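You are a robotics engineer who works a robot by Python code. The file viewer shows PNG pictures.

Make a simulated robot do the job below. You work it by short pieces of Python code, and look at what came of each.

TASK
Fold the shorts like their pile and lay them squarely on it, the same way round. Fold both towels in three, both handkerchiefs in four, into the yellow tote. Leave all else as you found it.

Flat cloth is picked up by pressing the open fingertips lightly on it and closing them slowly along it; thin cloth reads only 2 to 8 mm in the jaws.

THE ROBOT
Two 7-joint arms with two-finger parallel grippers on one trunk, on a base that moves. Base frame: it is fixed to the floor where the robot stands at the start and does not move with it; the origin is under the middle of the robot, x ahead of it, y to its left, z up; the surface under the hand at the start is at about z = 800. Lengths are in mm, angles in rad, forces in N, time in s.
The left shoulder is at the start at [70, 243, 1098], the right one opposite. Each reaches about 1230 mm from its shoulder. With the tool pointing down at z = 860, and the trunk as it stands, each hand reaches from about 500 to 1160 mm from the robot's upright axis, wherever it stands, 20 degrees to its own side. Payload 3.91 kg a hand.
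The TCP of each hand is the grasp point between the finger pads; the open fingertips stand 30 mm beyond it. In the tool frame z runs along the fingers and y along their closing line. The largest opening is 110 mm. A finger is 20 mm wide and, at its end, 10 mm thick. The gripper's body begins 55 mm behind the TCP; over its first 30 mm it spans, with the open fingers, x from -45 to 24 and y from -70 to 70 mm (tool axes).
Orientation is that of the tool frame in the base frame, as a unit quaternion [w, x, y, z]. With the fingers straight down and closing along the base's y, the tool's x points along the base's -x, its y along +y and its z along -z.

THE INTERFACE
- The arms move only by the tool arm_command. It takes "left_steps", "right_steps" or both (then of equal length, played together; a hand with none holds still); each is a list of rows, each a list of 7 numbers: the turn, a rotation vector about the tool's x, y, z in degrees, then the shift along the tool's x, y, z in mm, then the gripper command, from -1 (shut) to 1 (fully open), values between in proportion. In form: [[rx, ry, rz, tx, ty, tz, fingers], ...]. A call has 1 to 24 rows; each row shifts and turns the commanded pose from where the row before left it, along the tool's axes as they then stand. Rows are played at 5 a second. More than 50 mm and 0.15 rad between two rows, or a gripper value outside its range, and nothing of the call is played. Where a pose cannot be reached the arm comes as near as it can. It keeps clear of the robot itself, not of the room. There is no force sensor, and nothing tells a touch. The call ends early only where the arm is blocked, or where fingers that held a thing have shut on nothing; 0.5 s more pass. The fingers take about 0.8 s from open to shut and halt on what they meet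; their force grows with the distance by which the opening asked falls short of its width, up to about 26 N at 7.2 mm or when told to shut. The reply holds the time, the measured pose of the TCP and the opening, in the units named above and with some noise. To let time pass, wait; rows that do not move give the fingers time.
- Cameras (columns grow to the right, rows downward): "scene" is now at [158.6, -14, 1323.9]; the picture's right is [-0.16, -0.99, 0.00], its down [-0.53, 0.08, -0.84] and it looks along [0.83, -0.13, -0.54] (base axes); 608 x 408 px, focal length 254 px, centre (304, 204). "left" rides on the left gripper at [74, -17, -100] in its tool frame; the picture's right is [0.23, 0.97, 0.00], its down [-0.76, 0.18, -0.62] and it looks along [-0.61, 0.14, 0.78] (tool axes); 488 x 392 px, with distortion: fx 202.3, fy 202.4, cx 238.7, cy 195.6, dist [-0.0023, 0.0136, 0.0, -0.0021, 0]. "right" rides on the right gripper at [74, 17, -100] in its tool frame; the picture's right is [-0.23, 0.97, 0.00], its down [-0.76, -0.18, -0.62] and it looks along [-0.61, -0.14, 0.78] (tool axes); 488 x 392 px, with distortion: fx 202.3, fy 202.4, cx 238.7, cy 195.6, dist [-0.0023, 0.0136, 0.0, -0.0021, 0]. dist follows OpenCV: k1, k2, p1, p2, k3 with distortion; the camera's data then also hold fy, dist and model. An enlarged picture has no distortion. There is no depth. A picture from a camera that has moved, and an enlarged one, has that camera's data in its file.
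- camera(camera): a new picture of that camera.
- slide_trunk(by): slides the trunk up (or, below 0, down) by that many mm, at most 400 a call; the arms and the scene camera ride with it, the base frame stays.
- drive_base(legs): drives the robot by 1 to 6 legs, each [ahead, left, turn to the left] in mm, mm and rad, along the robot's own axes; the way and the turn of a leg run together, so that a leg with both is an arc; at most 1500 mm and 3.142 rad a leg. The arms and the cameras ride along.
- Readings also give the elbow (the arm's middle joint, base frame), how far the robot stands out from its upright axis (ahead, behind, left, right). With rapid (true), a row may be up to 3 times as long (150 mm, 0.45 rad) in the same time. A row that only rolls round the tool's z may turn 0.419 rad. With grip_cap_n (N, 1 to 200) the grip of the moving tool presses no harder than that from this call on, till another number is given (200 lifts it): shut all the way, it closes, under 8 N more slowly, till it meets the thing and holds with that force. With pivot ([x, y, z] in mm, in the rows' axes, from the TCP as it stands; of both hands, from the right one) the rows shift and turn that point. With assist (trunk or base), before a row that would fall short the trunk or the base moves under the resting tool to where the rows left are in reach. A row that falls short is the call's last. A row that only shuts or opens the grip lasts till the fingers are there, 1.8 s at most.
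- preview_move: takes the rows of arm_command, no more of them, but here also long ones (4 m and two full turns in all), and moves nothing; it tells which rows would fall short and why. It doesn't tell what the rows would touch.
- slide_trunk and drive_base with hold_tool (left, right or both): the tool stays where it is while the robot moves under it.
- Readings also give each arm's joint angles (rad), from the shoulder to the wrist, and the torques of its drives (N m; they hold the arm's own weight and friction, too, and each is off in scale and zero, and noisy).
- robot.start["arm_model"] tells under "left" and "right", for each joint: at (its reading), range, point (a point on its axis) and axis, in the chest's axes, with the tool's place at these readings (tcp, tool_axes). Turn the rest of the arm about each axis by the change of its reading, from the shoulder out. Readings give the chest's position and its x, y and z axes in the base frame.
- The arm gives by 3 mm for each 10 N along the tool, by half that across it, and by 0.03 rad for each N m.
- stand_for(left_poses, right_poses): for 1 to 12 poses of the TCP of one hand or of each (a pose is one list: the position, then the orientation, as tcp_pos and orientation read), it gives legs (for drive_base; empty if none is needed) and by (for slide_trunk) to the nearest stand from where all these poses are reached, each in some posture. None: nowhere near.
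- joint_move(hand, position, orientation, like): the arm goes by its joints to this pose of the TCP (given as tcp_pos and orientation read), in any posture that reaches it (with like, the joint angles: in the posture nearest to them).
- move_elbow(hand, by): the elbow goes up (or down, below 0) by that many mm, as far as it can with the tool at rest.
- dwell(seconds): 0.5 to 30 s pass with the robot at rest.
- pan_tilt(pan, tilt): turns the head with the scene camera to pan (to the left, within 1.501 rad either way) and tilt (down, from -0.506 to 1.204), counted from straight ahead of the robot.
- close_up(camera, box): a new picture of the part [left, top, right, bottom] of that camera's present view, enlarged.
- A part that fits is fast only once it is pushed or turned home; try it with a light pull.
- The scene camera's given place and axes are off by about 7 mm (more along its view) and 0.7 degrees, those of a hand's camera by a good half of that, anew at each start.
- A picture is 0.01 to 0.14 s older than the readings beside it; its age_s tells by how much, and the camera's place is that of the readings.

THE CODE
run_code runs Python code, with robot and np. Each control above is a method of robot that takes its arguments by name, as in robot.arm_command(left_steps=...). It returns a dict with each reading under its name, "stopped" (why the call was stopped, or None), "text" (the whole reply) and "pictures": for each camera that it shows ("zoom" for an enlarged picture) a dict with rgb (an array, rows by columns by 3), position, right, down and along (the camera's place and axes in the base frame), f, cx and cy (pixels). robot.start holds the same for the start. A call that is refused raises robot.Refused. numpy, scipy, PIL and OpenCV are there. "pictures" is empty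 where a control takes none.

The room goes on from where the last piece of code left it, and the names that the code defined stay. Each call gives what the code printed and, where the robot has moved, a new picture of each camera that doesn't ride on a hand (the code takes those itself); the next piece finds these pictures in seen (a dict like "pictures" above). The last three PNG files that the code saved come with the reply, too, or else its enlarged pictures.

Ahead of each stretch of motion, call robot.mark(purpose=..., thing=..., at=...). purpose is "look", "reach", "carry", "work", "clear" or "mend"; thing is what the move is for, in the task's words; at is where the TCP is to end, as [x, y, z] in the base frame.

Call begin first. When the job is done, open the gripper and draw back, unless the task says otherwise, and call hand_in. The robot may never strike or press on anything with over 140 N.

Request:
begin()

```text
The code runs in /workdir/runs/start0.
clock: 0.0
left_tcp_pos: [769.7, 376.9, 956.3]
left_orientation: [-0.001, 0.0, 1.0, 0.0]
left_gripper_width: 110.0
left_joint angles: [1.524, 1.04, -1.401, 1.805, 1.571, -1.696, 0.761]
left_joint torques: [35.98, 0.32, 14.96, -5.94, -0.12, -0.06, -0.26]
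left_elbow: [375.0, 691.0, 1090.0]
right_tcp_pos: [842.7, -276.5, 987.0]
right_orientation: [0.0, 0.0, 1.0, 0.0]
right_gripper_width: 110.0
right_joint angles: [1.583, 0.817, -1.424, 1.632, -1.559, 1.719, -2.325]
right_joint torques: [45.65, -0.9, 18.32, 2.62, -0.05, 0.5, 0.52]
right_elbow: [467.0, -612.0, 1108.0]
trunk travel left (down, up): [-543.0, 397.0]
robot x, y, heading: [0.8, -1.1, 0.0]
stands out: [900.0, 270.0, 780.0, 700.0]
chest position: [10.9, 0.8, 1097.0]
chest axes: [[1.0, 0.0, -0.0099], [0.0, 1.0, -0.0007], [0.0099, 0.0007, 1.0]]
head pan, tilt: [-0.155, 0.555]
at 0 s; pictures: scene
```

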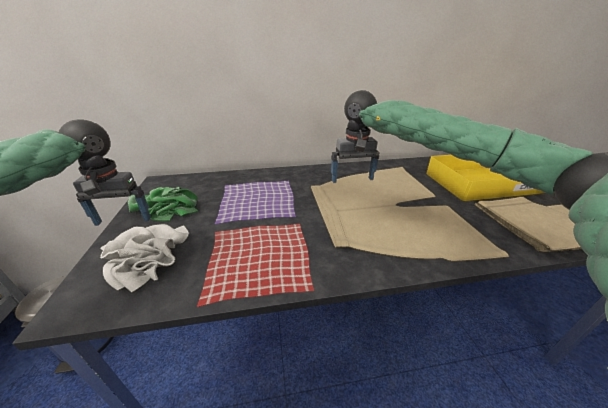

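```python
from PIL import Image
import json
print(robot.start.keys())
print({k:v for k,v in robot.start['pictures']['scene'].items() if k!='rgb'})
print(robot.start['arm_model'])
def save(p,name,scale=1):
    im=Image.fromarray(np.asarray(p['rgb']).astype(np.uint8))
    if scale!=1: im=im.resize((int(im.width*scale),int(im.height*scale)),Image.LANCZOS)
    im.save(name)
z1=robot.close_up(camera='scene',box=[80,160,330,320]); save(z1['pictures']['zoom'],'z1.png')
z2=robot.close_up(camera='scene',box=[290,140,608,290]); save(z2['pictures']['zoom'],'z2.png')
print({k:v for k,v in z2['pictures']['zoom'].items() if k!='rgb'}, z2['pictures']['zoom']['rgb'].shape)
```

```text
dict_keys(['stopped', 'text', 'clock', 'left_tcp_pos', 'left_orientation', 'left_gripper_width', 'left_joint angles', 'left_joint torques', 'left_elbow', 'right_tcp_pos', 'right_orientation', 'right_gripper_width', 'right_joint angles', 'right_joint torques', 'right_elbow', 'trunk travel left (down, up)', 'robot x, y, heading', 'stands out', 'chest position', 'chest axes', 'head pan, tilt', 'pictures', 'arm_model'])
{'position': array([ 158.6,  -14. , 1323.9]), 'right': array([-0.1552, -0.9879,  0.0023]), 'down': array([-0.529 ,  0.0812, -0.8447]), 'along': array([ 0.8343, -0.1323, -0.5352]), 'f': 253.6, 'cx': 304.0, 'cy': 204.0, 'age_s': 0.073}
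{'left': {'at': [1.52367, 1.04091, -1.4015, 1.80432, 1.57062, -1.69629, 0.76131], 'range': [[-1.15192, 2.96706], [-0.40143, 2.56563], [-2.56563, 2.56563], [0.03491, 2.51327], [-2.86234, 2.86234], [-2.00713, 2.00713], [-3.00197, 3.00197]], 'point': [[59.1, 155.1, 1.5], [59.1, 241.7, 1.5], [141.0, 381.7, -1.4], [364.0, 689.9, -3.3], [504.0, 607.4, 19.1], [747.1, 375.1, 65.5], [748.1, 375.2, 10.5]], 'axis': [[0.0, -1.0, -0.0007], [0.0373, -0.0007, 0.9993], [-0.505, -0.8629, 0.0182], [0.1085, -0.0844, -0.9905], [-0.7162, 0.6844, -0.1368], [-0.6894, -0.7242, -0.014], [-0.0182, -0.002, 0.9998]], 'slides': [False, False, False, False, False, False, False], 'tcp': [750.5, 375.5, -124.4], 'tool_axes': [[-0.9998, -0.0004, -0.0182], [-0.0004, 1.0, 0.002], [0.0182, 0.002, -0.9998]]}, 'right': {'at': [1.58266, 0.81699, -1.42349, 1.63276, -1.55945, 1.71967, -2.3246], 'range': [[-1.15192, 2.96706], [-0.40143, 2.56563], [-2.56563, 2.56563], [0.03491, 2.51327], [-2.86234, 2.86234], [-2.00713, 2.00713], [-3.00197, 3.00197]], 'point': [[59.1, -156.7, 1.2], [59.1, -243.3, 1.2], [170.1, -361.6, 3.5], [455.8, -612.4, 15.0], [590.5, -522.8, 41.8], [819.3, -278.1, 96.7], [820.3, -278.0, 41.7]], 'axis': [[0.0, -1.0, -0.0007], [0.0219, 0.0007, -0.9998], [0.6843, -0.729, 0.0144], [-0.1286, -0.1012, 0.9865], [0.674, 0.7208, 0.1618], [-0.7288, 0.6846, -0.0133], [0.0191, 0.0009, -0.9998]], 'slides': [False, False, False, False, False, False, False], 'tcp': [822.9, -277.9, -93.3], 'tool_axes': [[-0.9998, 0.0003, -0.019], [0.0003, 1.0, 0.0009], [0.0191, 0.0009, -0.9998]]}}
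{'position': array([ 158.6,  -14. , 1323.9]), 'right': array([-0.1552, -0.9879,  0.0023]), 'down': array([-0.529 ,  0.0812, -0.8447]), 'along': array([ 0.8343, -0.1323, -0.5352]), 'f': 484.8, 'cx': 26.8, 'cy': 183.0, 'age_s': 0.073} (408, 608, 3)
at 0 s; pictures: z1.png, z2.png
```

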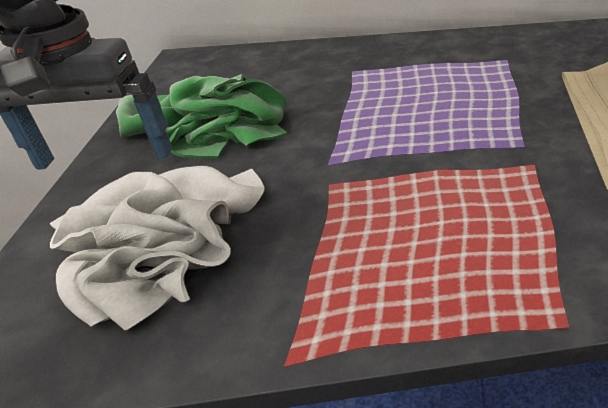

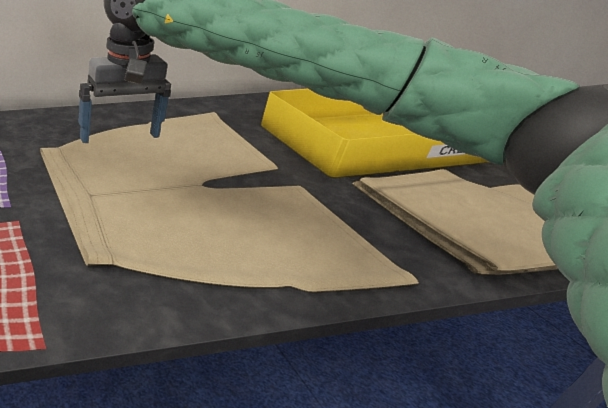

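```python
l=robot.camera(camera='left'); r=robot.camera(camera='right')
save(l['pictures']['left'],'l.png',2); save(r['pictures']['right'],'r.png',2)
print({k:v for k,v in r['pictures']['right'].items() if k!='rgb'})
z=robot.close_up(camera='scene',box=[440,160,608,270]); save(z['pictures']['zoom'],'z2.png',1.5)
L0=l['pictures']['left'];R0=r['pictures']['right'];S0=robot.start['pictures']['scene']
```

```text
{'position': array([ 769.1, -259.4, 1087.5]), 'right': array([ 0.2284,  0.9736, -0.0013]), 'down': array([ 0.7607, -0.1776,  0.6244]), 'along': array([ 0.6076, -0.1435, -0.7811]), 'f': 202.3, 'cx': 238.7, 'cy': 195.6, 'fy': 202.4, 'dist': array([-0.0023,  0.0136,  0.    , -0.0021,  0.    ]), 'model': 'radial', 'age_s': 0.065}
at 0 s; pictures: l.png, r.png, z2.png
```

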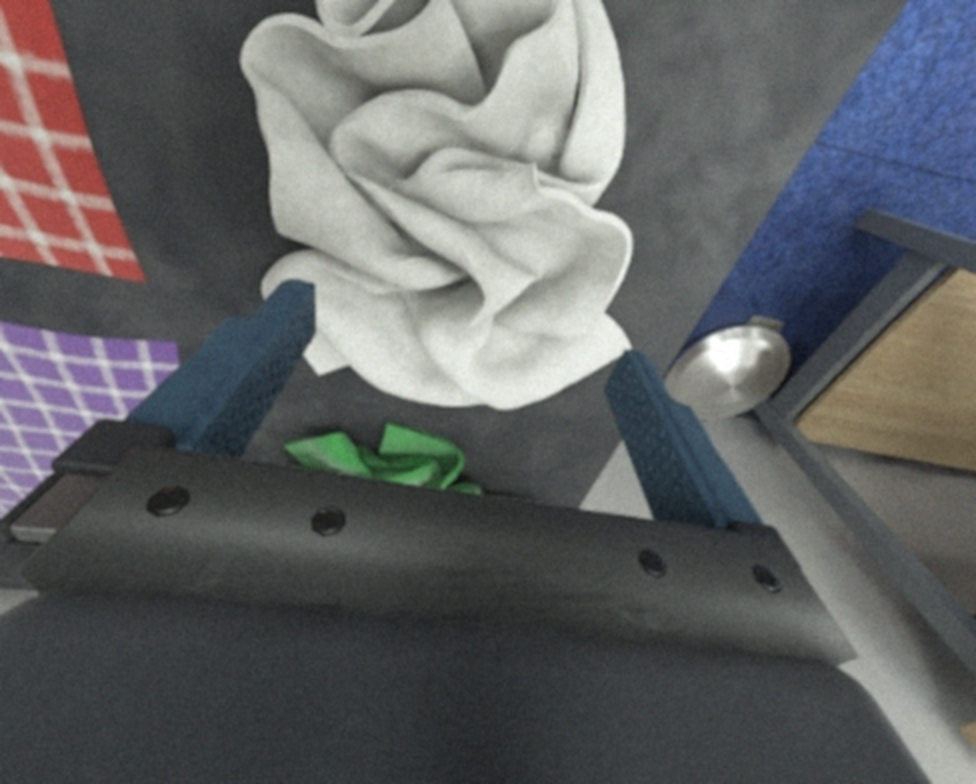

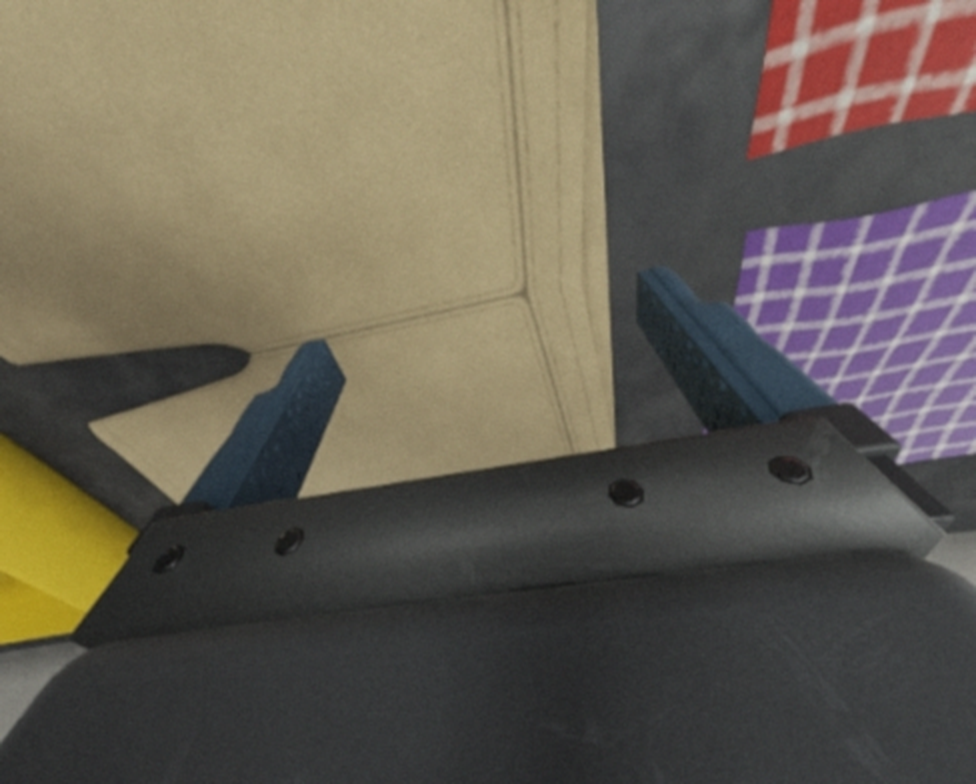

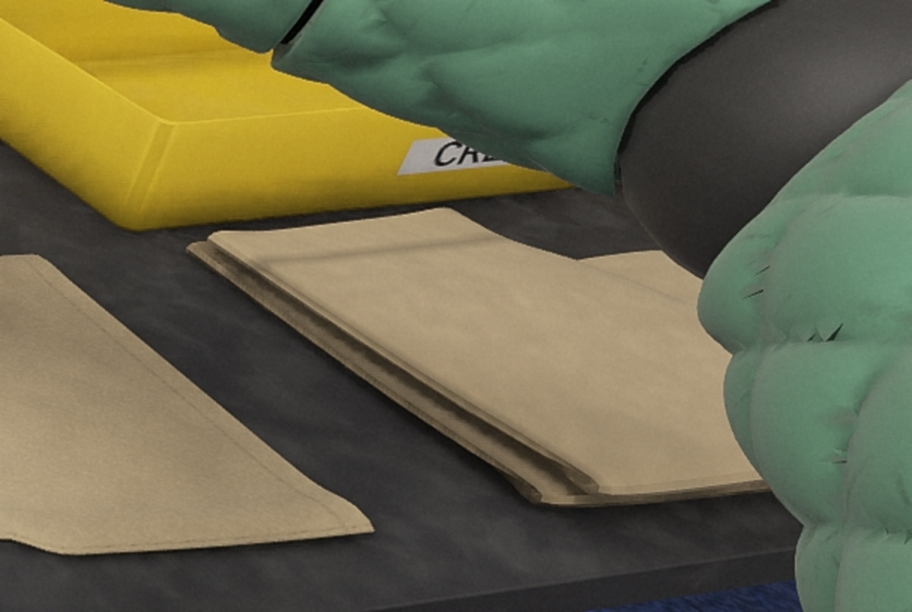

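```python
import cv2
from scipy.spatial.transform import Rotation as Rot, Slerp
def ray(p,u,v):
    fy=p.get('fy',p['f'])
    if p.get('dist') is not None:
        K=np.array([[p['f'],0,p['cx']],[0,fy,p['cy']],[0,0,1]])
        x,y=cv2.undistortPoints(np.array([[[u,v]]],float),K,np.array(p['dist'],float))[0,0]
    else:
        x=(u-p['cx'])/p['f'];y=(v-p['cy'])/fy
    d=np.array(p['along'])+x*np.array(p['right'])+y*np.array(p['down'])
    return np.array(p['position'],float),d/np.linalg.norm(d)
def onz(p,u,v,z=800):
    o,d=ray(p,u,v); return o+d*(z-o[2])/d[2]
def proj(p,P):
    P=np.asarray(P,float); d=P-np.array(p['position'])
    Z=d@np.array(p['along']); x=d@np.array(p['right'])/Z; y=d@np.array(p['down'])/Z
    if p.get('dist') is not None:
        k1,k2,p1,p2,k3=p['dist']; r2=x*x+y*y; k=1+k1*r2+k2*r2**2+k3*r2**3
        x,y=x*k+2*p1*x*y+p2*(r2+2*x*x), y*k+p1*(r2+2*y*y)+2*p2*x*y
    u=x*p['f']+p['cx']; v=y*p.get('fy',p['f'])+p['cy']
    u=np.where(Z>0,u,-1e4); v=np.where(Z>0,v,-1e4)
    return np.stack([u,v],-1)
def tri(obs):
    A=np.zeros((3,3));b=np.zeros(3);rs=[]
    for p,u,v in obs:
        o,d=ray(p,u,v);M=np.eye(3)-np.outer(d,d);A+=M;b+=M@o;rs.append((o,M))
    X=np.linalg.solve(A,b)
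    return X,[round(float(np.linalg.norm(M@(X-o))),1) for o,M in rs]
def top(ps,xr,yr,z=800,s=1.5,name='top.png',grid=50,marks=()):
    if isinstance(ps,dict): ps=[ps]
    xs=np.arange(xr[1],xr[0],-1/s); ys=np.arange(yr[1],yr[0],-1/s)
    X,Y=np.meshgrid(xs,ys,indexing='ij'); P=np.stack([X,Y,np.full_like(X,z)],-1)
    out=np.zeros(X.shape+(3,),np.uint8)
    for p in ps:
        uv=proj(p,P).astype(np.float32); im=np.asarray(p['rgb']).astype(np.uint8)
        w=cv2.remap(im,uv[...,0],uv[...,1],cv2.INTER_CUBIC)
        m=(uv[...,0]>=0)&(uv[...,0]<im.shape[1]-1)&(uv[...,1]>=0)&(uv[...,1]<im.shape[0]-1)
        out[m]=w[m]
    raw=out.copy()
    if grid:
        ov=out.copy()
        for x in range(int(np.ceil(xr[0]/grid))*grid,int(xr[1]),grid):
            r=int((xr[1]-x)*s); cv2.line(ov,(0,r),(out.shape[1],r),(0,255,255),1)
        for y in range(int(np.ceil(yr[0]/grid))*grid,int(yr[1]),grid):
            c=int((yr[1]-y)*s); cv2.line(ov,(c,0),(c,out.shape[0]),(0,255,255),1)
        out=cv2.addWeighted(out,0.8,ov,0.2,0)
        for x in range(int(np.ceil(xr[0]/grid))*grid,int(xr[1]),grid):
            cv2.putText(out,str(x),(2,int((xr[1]-x)*s)+4),0,0.4,(0,255,255),1)
        for y in range(int(np.ceil(yr[0]/grid))*grid,int(yr[1]),grid):
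            cv2.putText(out,str(y),(int((yr[1]-y)*s)-14,12),0,0.4,(0,255,255),1)
    for m in marks:
        cv2.drawMarker(out,(int((yr[1]-m[1])*s),int((xr[1]-m[0])*s)),(255,0,255),cv2.MARKER_CROSS,10,1)
    if name: Image.fromarray(out).save(name)
    return raw
Z1=z1['pictures']['zoom'];Z2=z2['pictures']['zoom']
# red far right corner, purple near right corner, red far-left, purple near-left
print(tri([(Z1,534,165),(R0,748/2,160/2)]))
print(tri([(Z1,525,147),(R0,747/2,231/2)]))
print(tri([(Z1,330,184),(L0,145/2,281/2)]))
print(tri([(Z1,328,165),(L0,178/2,343/2)]))
print(tri([(Z2,201,184),(R0,250/2,355/2)]))
print(tri([(Z2,277,169),(R0,89/2,425/2)]))
top([S0,Z1,Z2],(450,1350),(-1250,650),s=0.8,grid=100)
```

```text
(array([ 850.68250916, -107.56706462,  801.2738211 ]), [1.2, 1.2])
(array([ 895.63803103, -100.63390935,  801.82580232]), [1.3, 1.3])
(array([855.22437411, 170.49609684, 797.95267976]), [1.2, 1.2])
(array([902.94507734, 179.76296994, 796.30929389]), [1.6, 1.6])
(array([ 906.44011645, -483.06846097,  808.5181531 ]), [0.6, 0.6])
(array([ 942.9460053 , -671.83961548,  806.46304895]), [2.2, 2.2])
at 0 s; pictures: top.png
```

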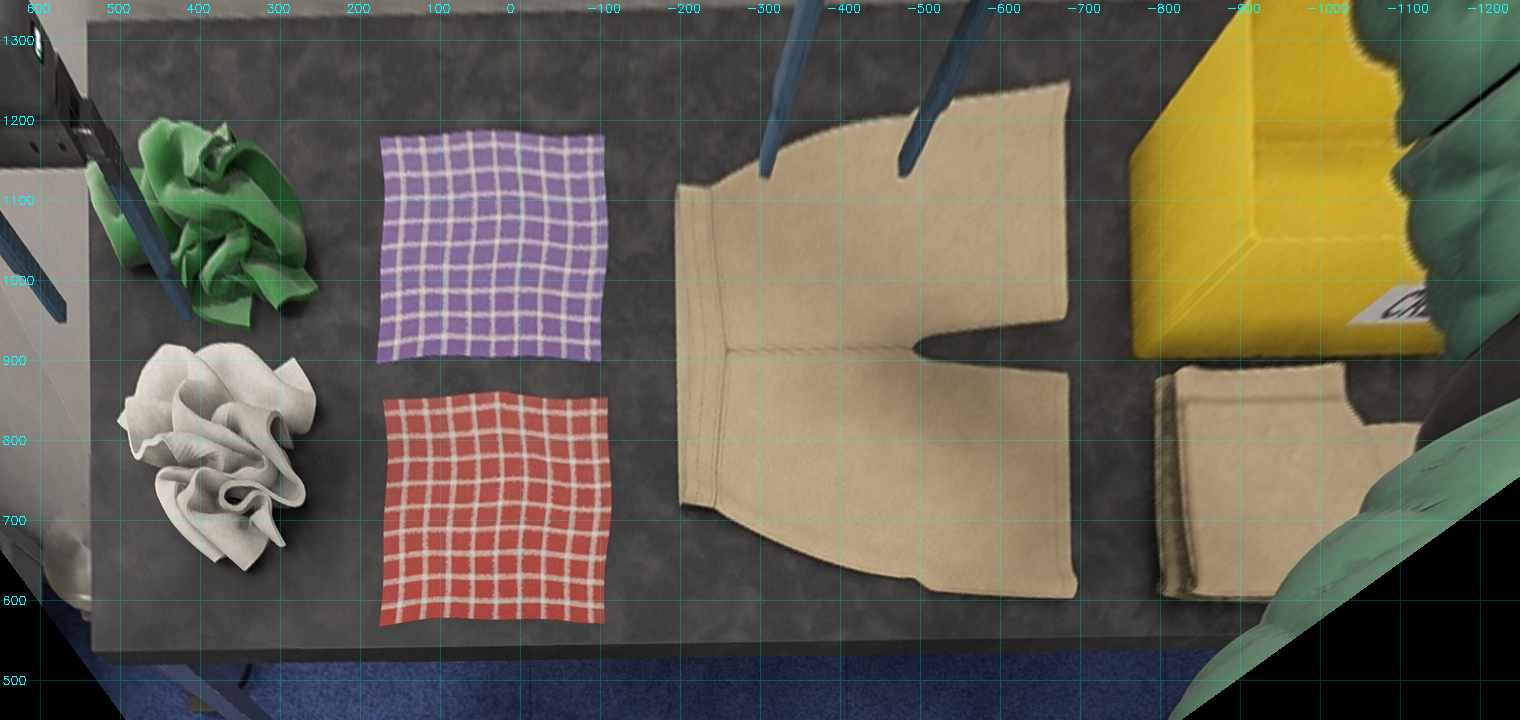

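```python
Qd=[0,0,1,0]
def show(r,keys=None):
    print(r['text'] if keys is None else {k:r.get(k) for k in keys})
r=robot.stand_for(left_poses=[[1110,-215,830]+Qd,[730,-215,830]+Qd],right_poses=[[1235,-670,830]+Qd,[615,-670,830]+Qd])
print(r)
```

```text
{'stopped': None, 'text': 'legs: [[450.0, 0.0, 0.0]]\nby: 0.0', 'legs': [[450.0, 0.0, 0.0]], 'by': 0.0, 'pictures': {}}
at 0 s; pictures: scene
```

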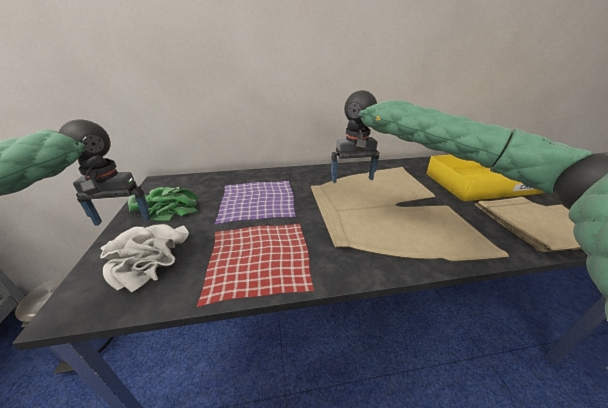

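```python
robot.mark(purpose='reach',thing='shorts',at=[970,-716,1170])
r=robot.slide_trunk(by=180)
r=robot.drive_base(legs=[[130,-450,0]])
r=robot.pan_tilt(pan=-0.3,tilt=0.8)
print(r['text'])
ST=r
```

```text
clock: 7.3
left_tcp_pos: [899.3, -86.7, 1136.1]
left_orientation: [-0.002, 0.0, 1.0, 0.0]
left_gripper_width: 110.0
left_joint angles: [1.529, 1.044, -1.407, 1.808, 1.574, -1.696, 0.763]
left_joint torques: [36.44, 0.77, 15.26, -5.93, -0.19, -0.07, -0.28]
left_elbow: [503.0, 228.0, 1270.0]
right_tcp_pos: [971.9, -740.1, 1166.9]
right_orientation: [-0.001, 0.0, 1.0, -0.001]
right_gripper_width: 110.0
right_joint angles: [1.585, 0.819, -1.424, 1.637, -1.557, 1.721, -2.321]
right_joint torques: [45.36, -0.59, 19.23, 1.39, -0.01, 0.47, 0.51]
right_elbow: [595.0, -1076.0, 1288.0]
trunk travel left (down, up): [-722.0, 218.0]
robot x, y, heading: [127.8, -461.8, -0.003]
stands out: [900.0, 270.0, 780.0, 700.0]
chest position: [142.1, -462.4, 1275.9]
chest axes: [[0.9999, -0.0005, -0.01], [0.0005, 1.0, -0.0007], [0.01, 0.0007, 0.9999]]
head pan, tilt: [-0.3, 0.798]
at 7 s; pictures: scene
```

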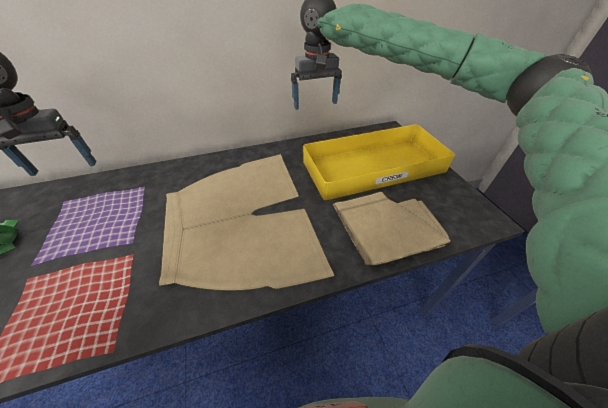

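```python
S1=seen['scene']
def zoom(box,cam='scene',name=None,scale=1):
    p=robot.close_up(camera=cam,box=[int(b) for b in box])['pictures']['zoom']
    if name: save(p,name,scale)
    return p
ZP=zoom([325,180,460,272],name='a.png',scale=2)
ZS=zoom([140,140,360,300])
ZT=zoom([295,110,465,210])
R1=robot.camera(camera='right')['pictures']['right']; save(R1,'b.png',2)
top([S1,ZS,ZT,ZP],(500,1350),(-1450,-100),s=1.1,grid=50)
```

```text
at 7 s; pictures: a.png, b.png, top.png
```

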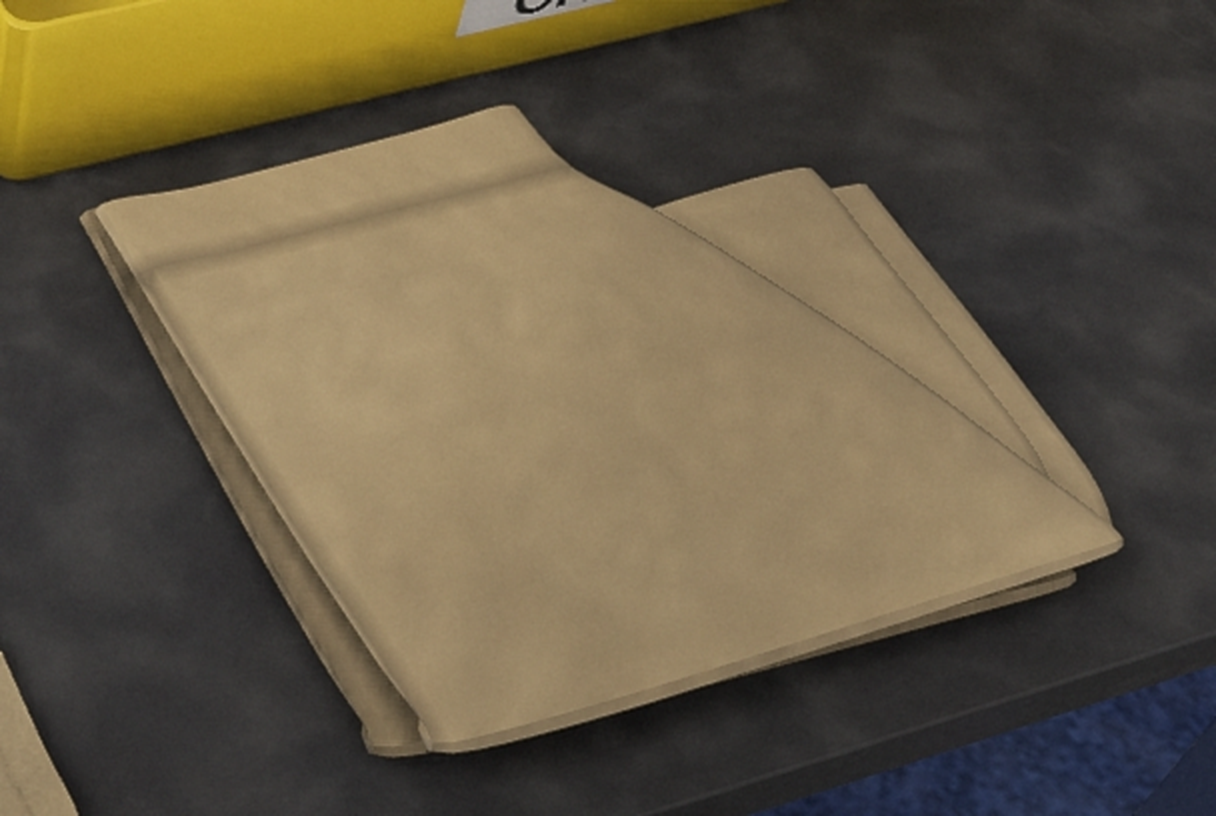

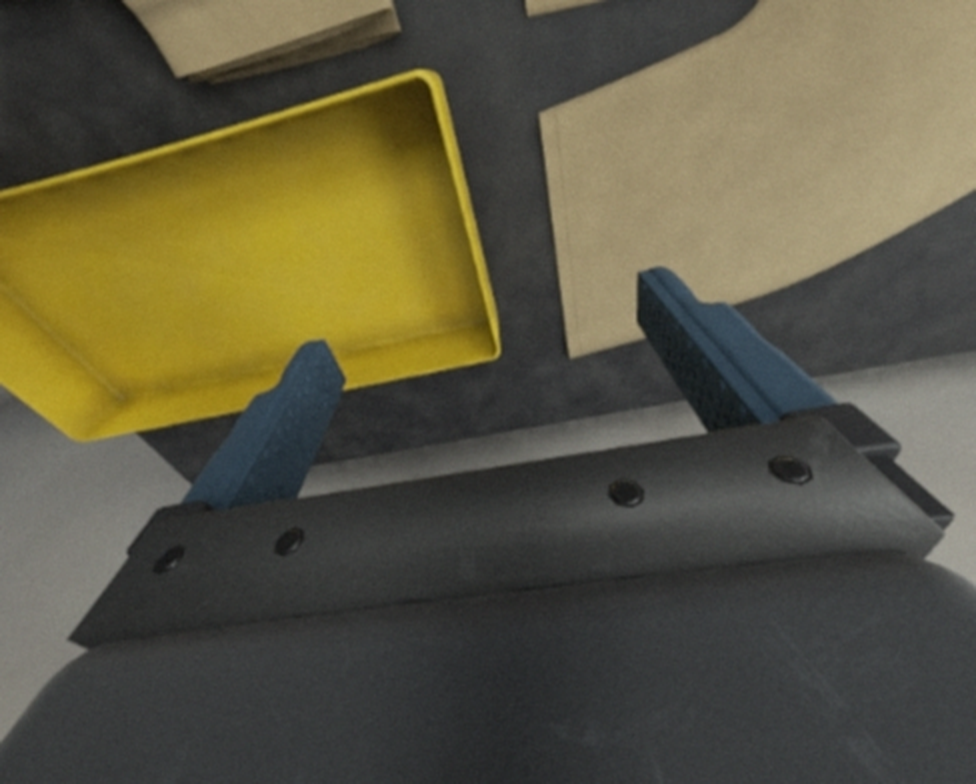

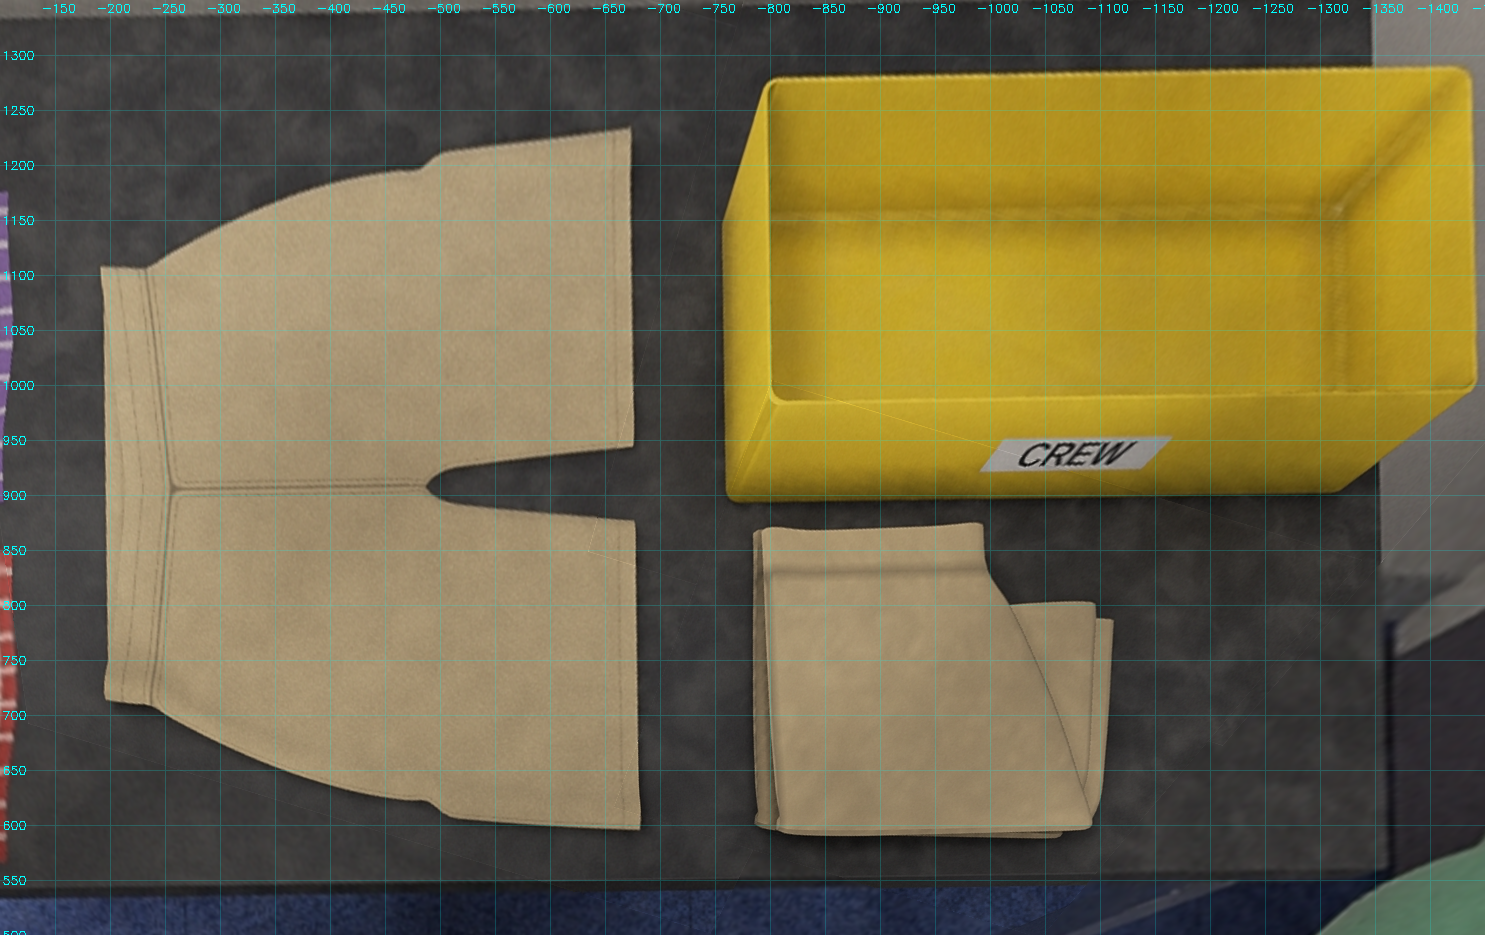

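```python
a=zoom([55,0,215,60],'right','a.png',2)
b=zoom([255,0,375,90],'right','b.png',2)
c=zoom([250,235,350,302],'scene','c.png',2)
```

```text
at 7 s; pictures: a.png, b.png, c.png
```

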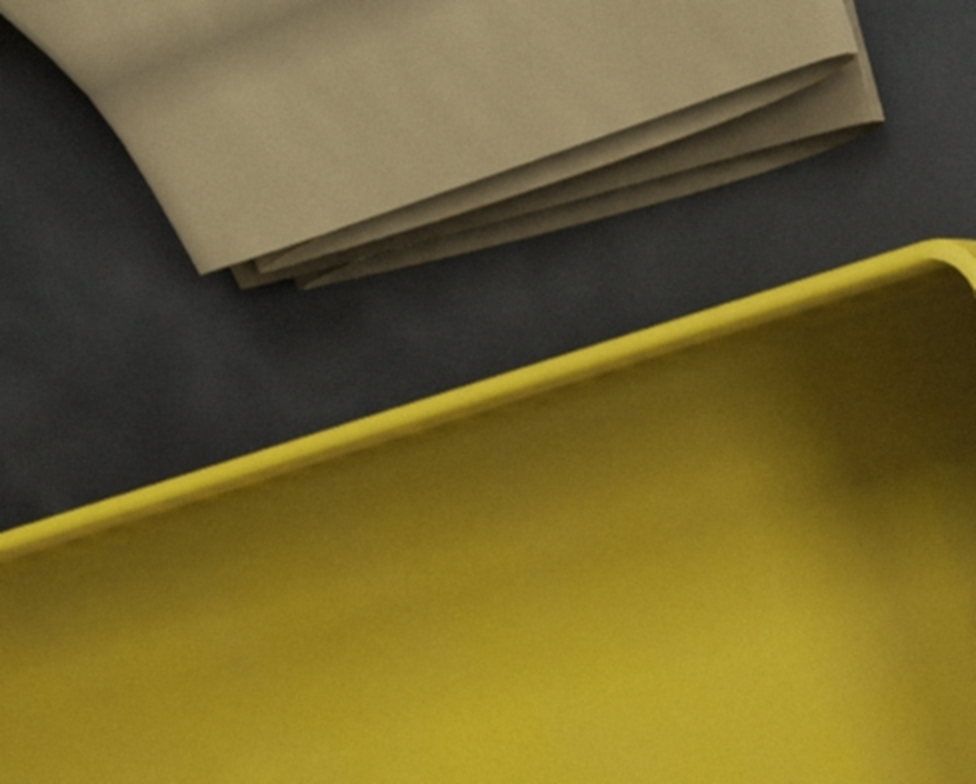

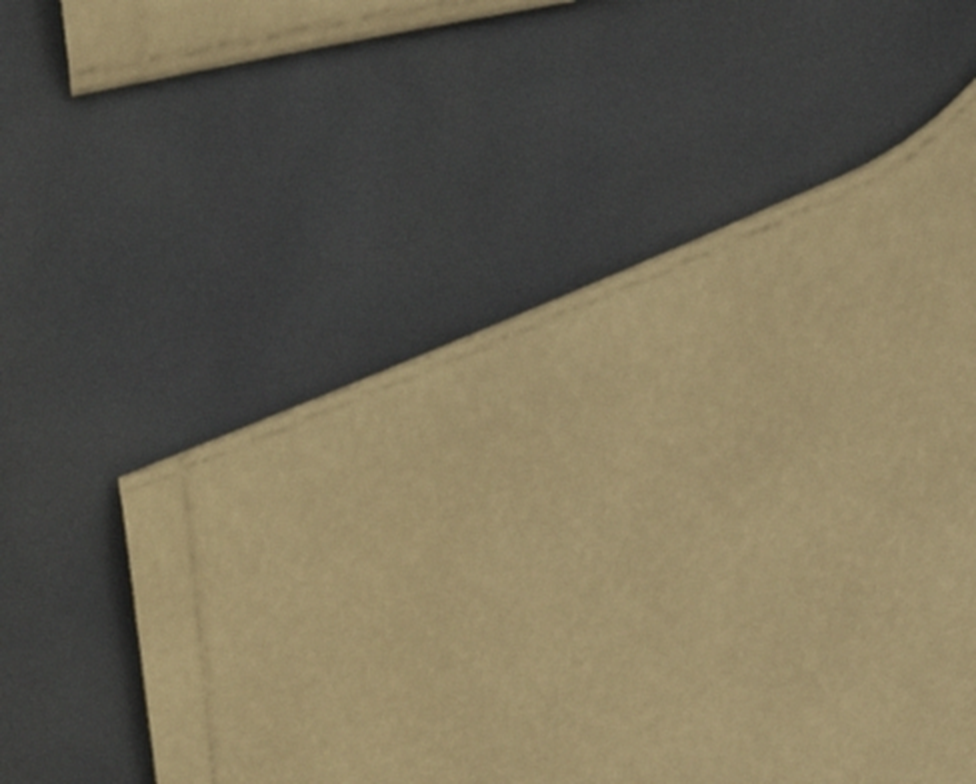

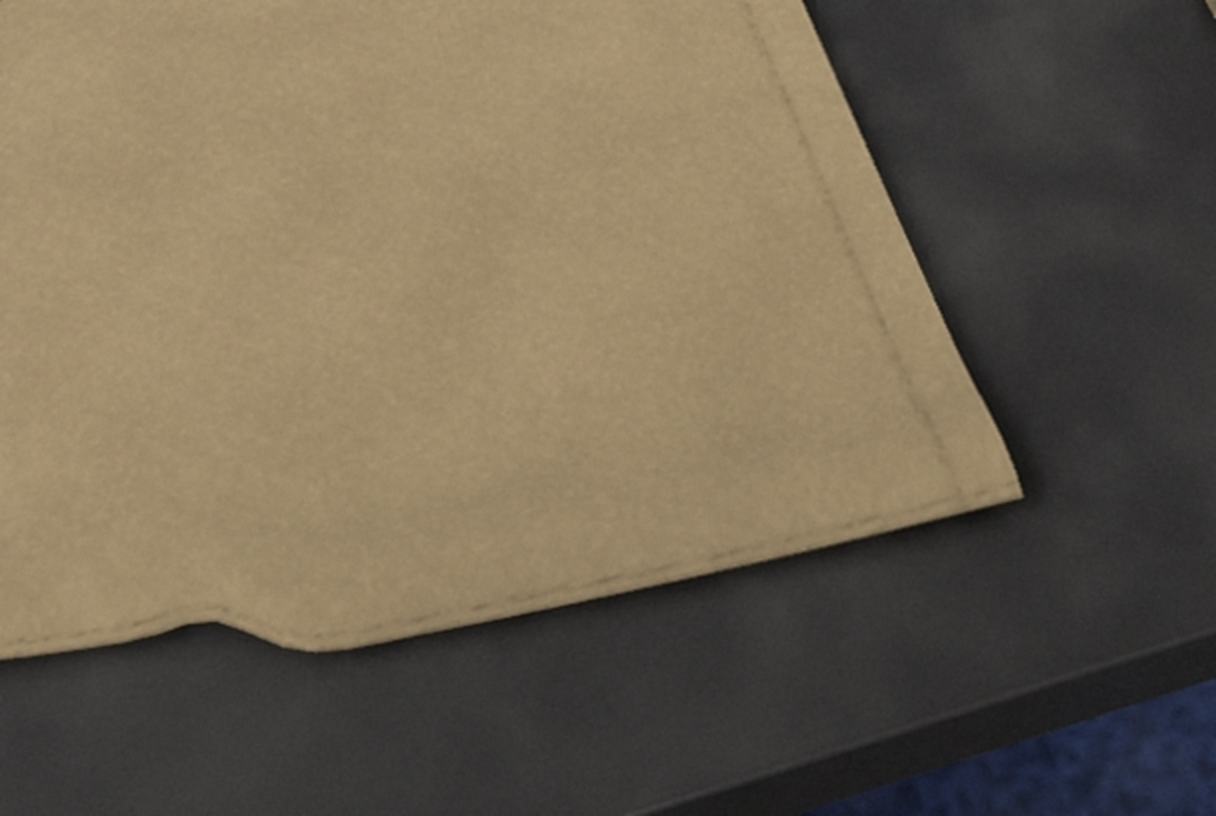

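```python
def q2R(q): return Rot.from_quat([q[1],q[2],q[3],q[0]])
def R2q(R): q=R.as_quat(); return [q[3],q[0],q[1],q[2]]
RD=q2R([0,0,1,0])
def ori(yaw=0,lean=0,ldir=0):
    "fingers down, turned by yaw (deg); the wrist leans by lean (deg) toward the horizontal direction ldir (deg)"
    a=np.radians(ldir); ax=np.array([-np.sin(a),np.cos(a),0])
    return Rot.from_rotvec(ax*np.radians(lean))*Rot.from_euler('z',yaw,degrees=True)*RD
def g(w): return float(np.clip(w/55-1,-1,1))
CMD={}
def sync(r,hands=('left','right')):
    global ST
    ST=r
    for h in hands:
        w=CMD[h][2] if h in CMD else 110
        CMD[h]=(np.array(r[h+'_tcp_pos'],float),q2R(r[h+'_orientation']),w)
sync(ST)
def tipof(p,R): return p+R.apply([0,0,30])
def tcpof(t,R): return np.asarray(t,float)-R.apply([0,0,30])
def rows_of(start,poses):
    p,R,_=start; out=[]
    for q,Q,w in poses:
        out.append([*map(float,np.degrees((R.inv()*Q).as_rotvec())),*map(float,R.inv().apply(q-p)),g(w)]); p,R=q,Q
    return out
def W(tip,R,w): return (tcpof(tip,R),R,w)
def prev(left=None,right=None):
    kw={}
    if left: kw['left_steps']=rows_of(CMD['left'],left)
    if right: kw['right_steps']=rows_of(CMD['right'],right)
    r=robot.preview_move(**kw); print(r['text']); return r
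for lean in (0,20,35):
    L=[W([735,-215,860],ori(-90),44),W([735,-215,800],ori(-90),44),W([905,-215,980],ori(-90,lean/2),0),W([1075,-215,815],ori(-90,lean),0)]
    Rr=[W([625,-660,860],ori(-90),44),W([625,-660,800],ori(-90),44),W([910,-660,1060],ori(-90,lean/2),0),W([1200,-660,815],ori(-90,lean),0)]
    prev(L,Rr)
```

```text
every row is in reach
right hand would fall short: row 4 (row 4: the arm is stretched; short by 64.0 mm and 0.017 rad; no clear posture reaches the last pose from here; it does with the base 200.0 mm ahead and 0.0 to the left; with assist the robot looks for a place from which the rows are in reach)
right hand would fall short: row 4 (row 4: the arm is stretched; short by 115.0 mm and 0.087 rad; no clear posture reaches the last pose from here; it does with the base 200.0 mm ahead and 0.0 to the left; with assist the robot looks for a place from which the rows are in reach)
at 7 s; pictures: scene
```

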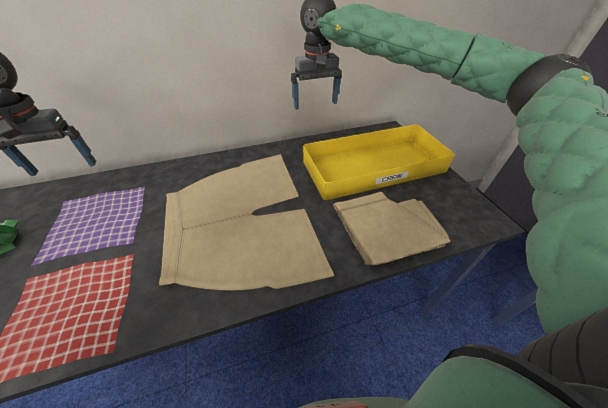

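```python
AM=robot.start['arm_model']
def fk(h,q,chest=None):
    m=AM[h]; R=np.eye(3); t=np.zeros(3); pts=[];axs=[]
    for i in range(7):
        a=np.array(m['axis'][i]);a=a/np.linalg.norm(a);p=np.array(m['point'][i])
        pts.append(R@p+t);axs.append(R@a)
        Ri=Rot.from_rotvec(a*(q[i]-m['at'][i])).as_matrix()
        t=R@(p-Ri@p)+t;R=R@Ri
    tcp=R@np.array(m['tcp'])+t; Rt=R@np.array(m['tool_axes']).T
    cp,cR=chest if chest else (np.array(ST['chest position']),np.array(ST['chest axes']).T)
    return cR@tcp+cp, cR@Rt, np.array(pts)@cR.T+cp, np.array(axs)@cR.T
def ik(h,p,R,q0,chest=None,n=60):
    q=np.array(q0,float); rg=np.array(AM[h]['range'])
    for k in range(n):
        t,Rt,pts,axs=fk(h,q,chest)
        e=np.r_[(p-t)/300,(R*Rot.from_matrix(Rt).inv()).as_rotvec()]
        if np.linalg.norm(e)<2e-3: break
        J=np.array([np.r_[np.cross(axs[i],t-pts[i])/300,axs[i]] for i in range(7)]).T
        w=np.clip(np.minimum(q-rg[:,0],rg[:,1]-q)/0.3,0.02,1)
        dq=w*(J.T@np.linalg.solve((J*w)@J.T+1e-3*np.eye(6),e))
        dq*=min(1,0.2/np.abs(dq).max()); q=np.clip(q+dq,rg[:,0]+0.02,rg[:,1]-0.02)
    return q,np.linalg.norm(e[:3])*300,np.linalg.norm(e[3:])
def chk(h,poses,d=(0,0,0),q0=None):
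    ch=(np.array(ST['chest position'])+d,np.array(ST['chest axes']).T); q=q0 if q0 is not None else ST[h+'_joint angles']
    for p,R,_ in poses:
        q,e,er=ik(h,p,R,q,ch); print(h,np.round(p),'q',np.round(q,2),'err',round(e),round(er,2),'elbow',np.round(fk(h,q,ch)[2][3]))
print(fk('right',ST['right_joint angles'])[0],ST['right_tcp_pos'])
lean=35
Rr=[W([625,-660,860],ori(-90),44),W([625,-660,800],ori(-90),44),W([910,-660,1060],ori(-90,lean/2),0),W([1200,-660,815],ori(-90,lean),0)]
for d in [(100,0,0),(140,0,0),(140,0,-60)]:
    print(d);chk('right',Rr,d)
```

```text
[ 962.11173622 -740.73925851 1176.06617337] [971.9, -740.1, 1166.9]
(100, 0, 0)
right [ 625. -660.  890.] q [ 1.11  1.04 -1.66  2.49 -2.11  1.49 -0.04] err 24 0.05 elbow [  571. -1155.  1138.]
right [ 625. -660.  830.] q [ 1.03  1.02 -1.71  2.47 -2.22  1.43 -0.06] err 0 0.0 elbow [  567. -1149.  1112.]
right [ 919. -660. 1089.] q [ 1.46  0.81 -1.44  1.87 -1.36  1.79 -0.48] err 0 0.0 elbow [  697. -1074.  1238.]
right [1217. -660.  840.] q [ 1.32  0.09 -1.64  0.27 -1.44  1.88 -1.38] err 19 0.02 elbow [ 825. -716. 1138.]
(140, 0, 0)
right [ 625. -660.  890.] q [ 1.08  1.06 -1.69  2.49 -2.17  1.51  0.01] err 62 0.12 elbow [  599. -1160.  1133.]
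right [ 625. -660.  830.] q [ 1.    1.04 -1.75  2.49 -2.29  1.45 -0.  ] err 21 0.04 elbow [  596. -1153.  1106.]
right [ 919. -660. 1089.] q [ 1.46  0.86 -1.44  1.97 -1.34  1.77 -0.42] err 0 0.0 elbow [  722. -1090.  1238.]
right [1217. -660.  840.] q [ 1.3   0.2  -1.61  0.51 -1.43  1.88 -1.25] err 1 0.0 elbow [ 859. -777. 1132.]
(140, 0, -60)
right [ 625. -660.  890.] q [ 1.19  1.09 -1.64  2.49 -2.01  1.55  0.03] err 95 0.18 elbow [  604. -1167.  1109.]
right [ 625. -660.  830.] q [ 1.11  1.06 -1.72  2.49 -2.17  1.5   0.02] err 63 0.12 elbow [  603. -1160.  1079.]
right [ 919. -660. 1089.] q [ 1.53  0.85 -1.42  1.97 -1.26  1.82 -0.4 ] err 0 0.0 elbow [  725. -1088.  1207.]
right [1217. -660.  840.] q [ 1.36  0.26 -1.61  0.64 -1.39  1.92 -1.17] err 0 0.0 elbow [ 861. -809. 1105.]
at 7 s; pictures: none, as the robot has not moved
```

```python
def mask_of(img,kind):
    hsv=cv2.cvtColor(cv2.GaussianBlur(img,(0,0),1),cv2.COLOR_RGB2HSV).astype(int);H,S,V=hsv[...,0],hsv[...,1],hsv[...,2]
    if kind=='tan': m=(H>10)&(H<32)&(S>45)&(S<140)&(V>100)
    if kind=='white': m=(S<45)&(V>125)
    if kind=='green': m=(H>42)&(H<72)&(S>85)&(V>50)
    if kind=='bright': m=(V>105)
    return cv2.morphologyEx(m.astype(np.uint8),cv2.MORPH_OPEN,np.ones((3,3),np.uint8))
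def poly(p,xr,yr,z,kind,eps=4,s=2):
    im=top(p,xr,yr,z,s,None,0); m=mask_of(im,kind)
    cs,_=cv2.findContours(m,cv2.RETR_EXTERNAL,cv2.CHAIN_APPROX_NONE); c=max(cs,key=cv2.contourArea)
    a=cv2.approxPolyDP(c,eps*s,True)[:,0]
    return np.round(np.c_[xr[1]-a[:,1]/s,yr[1]-a[:,0]/s]).astype(int).tolist()
for nm,p in [('ZS',ZS),('Z2',Z2),('R1',R1),('R0',R0)]:
    print(nm,poly(p,(560,1280),(-740,-150),805,'tan'))
print('pile',poly(ZP,(560,890),(-1150,-750),820,'tan',3))
print('pile',poly(Z2,(560,890),(-1150,-750),820,'tan',3))
print('pile',poly(R1,(560,900),(-1150,-750),820,'tan',3))
print(tri([(ZP,515/2,106/2),(a,200/2,274/2)]),tri([(ZP,102/2,205/2),(a,857/2,53/2)]),tri([(ZP,80/2,216/2),(a,884/2,121/2)]))
```

```text
ZS [[1226, -672], [1206, -503], [1190, -480], [1184, -431], [1166, -363], [1100, -234], [1102, -194], [711, -198], [706, -239], [676, -293], [641, -377], [624, -441], [620, -488], [606, -509], [594, -680], [872, -675], [887, -516], [902, -486], [914, -495], [921, -512], [940, -674]]
Z2 [[1240, -680], [1218, -538], [1192, -516], [1120, -478], [1122, -469], [1138, -467], [1193, -489], [1203, -487], [1196, -480], [1182, -387], [1158, -326], [1118, -304], [1118, -298], [1140, -291], [1108, -234], [1112, -197], [1045, -191], [714, -198], [711, -238], [683, -285], [649, -364], [631, -425], [624, -486], [608, -514], [600, -686], [619, -690], [646, -682], [876, -678], [890, -518], [906, -484], [926, -510], [947, -674], [974, -678], [1186, -674]]
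R1 [[1226, -672], [1218, -574], [1187, -584], [1128, -584], [1122, -579], [1124, -550], [1178, -506], [1194, -462], [1172, -368], [1117, -252], [960, -328], [914, -488], [926, -517], [943, -674]]
R0 [[1069, -682], [950, -514], [940, -482], [909, -445], [904, -431], [908, -418], [952, -422], [1092, -540], [1090, -195], [759, -196], [698, -482], [864, -681], [874, -675], [888, -513], [906, -483], [926, -514], [943, -676], [958, -683]]
pile [[771, -1093], [773, -1078], [788, -1074], [784, -1002], [816, -982], [854, -978], [858, -974], [850, -778], [808, -776], [838, -783], [778, -786], [776, -779], [798, -776], [595, -778], [588, -794], [694, -789], [602, -799], [588, -796], [584, -804], [584, -990], [589, -1072], [628, -1084]]
pile [[796, -1084], [794, -1015], [824, -994], [863, -992], [869, -988], [860, -854], [865, -806], [860, -792], [852, -785], [818, -790], [697, -796], [626, -806], [612, -814], [600, -814], [593, -808], [588, -864], [584, -862], [589, -906], [639, -945], [688, -1009], [710, -1017], [724, -1028], [760, -1076]]
pile [[860, -780], [844, -782], [802, -984], [848, -977], [846, -789], [850, -782], [858, -790]]
(array([ 849.365949  , -974.23046009,  826.72778186]), [0.7, 0.7]) (array([ 847.83930828, -783.20325893,  825.02042201]), [1.9, 1.9]) (array([ 860.74970371, -781.99965025,  806.21689045]), [0.5, 0.5])
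at 7 s; pictures: none, as the robot has not moved
```

```python
from scipy.interpolate import CubicSpline, PchipInterpolator
def build(keys,step=42,rstep=0.13,ease=True,nmin=1,spline=True):
    "keys: {hand:[(tcp,R,w),...]} equal length; returns poses per row"
    hs=list(keys); K={h:[CMD[h]]+list(keys[h]) for h in hs}; n=len(K[hs[0]])
    T=[0]
    for i in range(1,n):
        T.append(T[-1]+max(0.3,max(max(np.linalg.norm(K[h][i][0]-K[h][i-1][0])/step,(K[h][i-1][1].inv()*K[h][i][1]).magnitude()/rstep) for h in hs)))
    T=np.array(T); N=max(nmin,int(np.ceil(T[-1])))
    while True:
        u=np.arange(1,N+1)/N
        if ease: u=0.6*u+0.4*(u*u*(3-2*u))
        t=np.clip(u*T[-1],0,T[-1]); out={}; ok=True
        for h in hs:
            P=np.array([k[0] for k in K[h]])
            ps=PchipInterpolator(T,P)(t) if (spline and n>2) else np.array([np.interp(t,T,P[:,j]) for j in range(3)]).T
            Rs=Slerp(T,Rot.concatenate([k[1] for k in K[h]]))(t); ws=np.interp(t,T,[k[2] for k in K[h]])
            out[h]=[(ps[i],Rs[i],float(ws[i])) for i in range(N)]
            rr=np.array(rows_of(CMD[h],out[h]))
            if np.linalg.norm(rr[:,3:6],axis=1).max()>min(49,step*1.17) or np.radians(np.linalg.norm(rr[:,:3],axis=1)).max()>0.148: ok=False
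        if ok: return out
        N+=1
def state(r,hs=('left','right')):
    for h in hs:
        p=np.array(r[h+'_tcp_pos']);R=q2R(r[h+'_orientation'])
        print(h,'tip',np.round(tipof(p,R),1),'off cmd',np.round(p-CMD[h][0],1),'ang',round((R.inv()*CMD[h][1]).magnitude(),3),'w',r[h+'_gripper_width'],'q',np.round(r[h+'_joint angles'],2))
def play(poses,quiet=False,**kw):
    global ST
    hs=list(poses);N=len(poses[hs[0]]); nch=int(np.ceil(N/24)); sz=int(np.ceil(N/nch))
    for i in range(0,N,sz):
        a={h+'_steps':rows_of(CMD[h],poses[h][i:i+sz]) for h in hs}
        r=robot.arm_command(**a,**kw); ST=r
        for h in hs: CMD[h]=poses[h][i:i+sz][-1]
        if r['stopped']:
            print('STOPPED',r['stopped']); print(r['text']); state(r,hs); sync(r,hs); raise RuntimeError('stopped')
    if not quiet: print('t',r['clock'],'rows',N); state(r,hs)
    return r
def go(left=None,right=None,step=42,rstep=0.13,ease=True,nmin=1,spline=True,quiet=False,**kw):
    keys={}
    if left is not None: keys['left']=left
    if right is not None: keys['right']=right
    return play(build(keys,step,rstep,ease,nmin,spline),quiet,**kw)
def mark(purpose,thing,tip): robot.mark(purpose=purpose,thing=thing,at=[float(tip[0]),float(tip[1]),float(tip[2])+30])
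def cam(c,name=None,scale=2):
    p=robot.camera(camera=c)['pictures'][c]
    if name: save(p,name,scale)
    return p
mark('reach','shorts',[622,-645,830])
go(left=[W([734,-220,835],ori(-90),44)],right=[W([622,-645,835],ori(-90),44)])
Lp=cam('left','a.png');Rp=cam('right','b.png')
```

```text
t 11.1 rows 13
left tip [ 733.8 -220.9  836.1] off cmd [-0.2 -1.1  1.1] ang 0.006 w 43.9 q [ 1.24  1.   -1.64  2.13  1.22 -1.38 -0.4 ]
right tip [ 621.8 -646.4  835.6] off cmd [-0.2 -1.4  0.6] ang 0.0 w 43.9 q [ 1.12  0.97 -1.61  2.35 -2.05  1.46 -0.16]
at 11 s; pictures: scene, a.png, b.png
```

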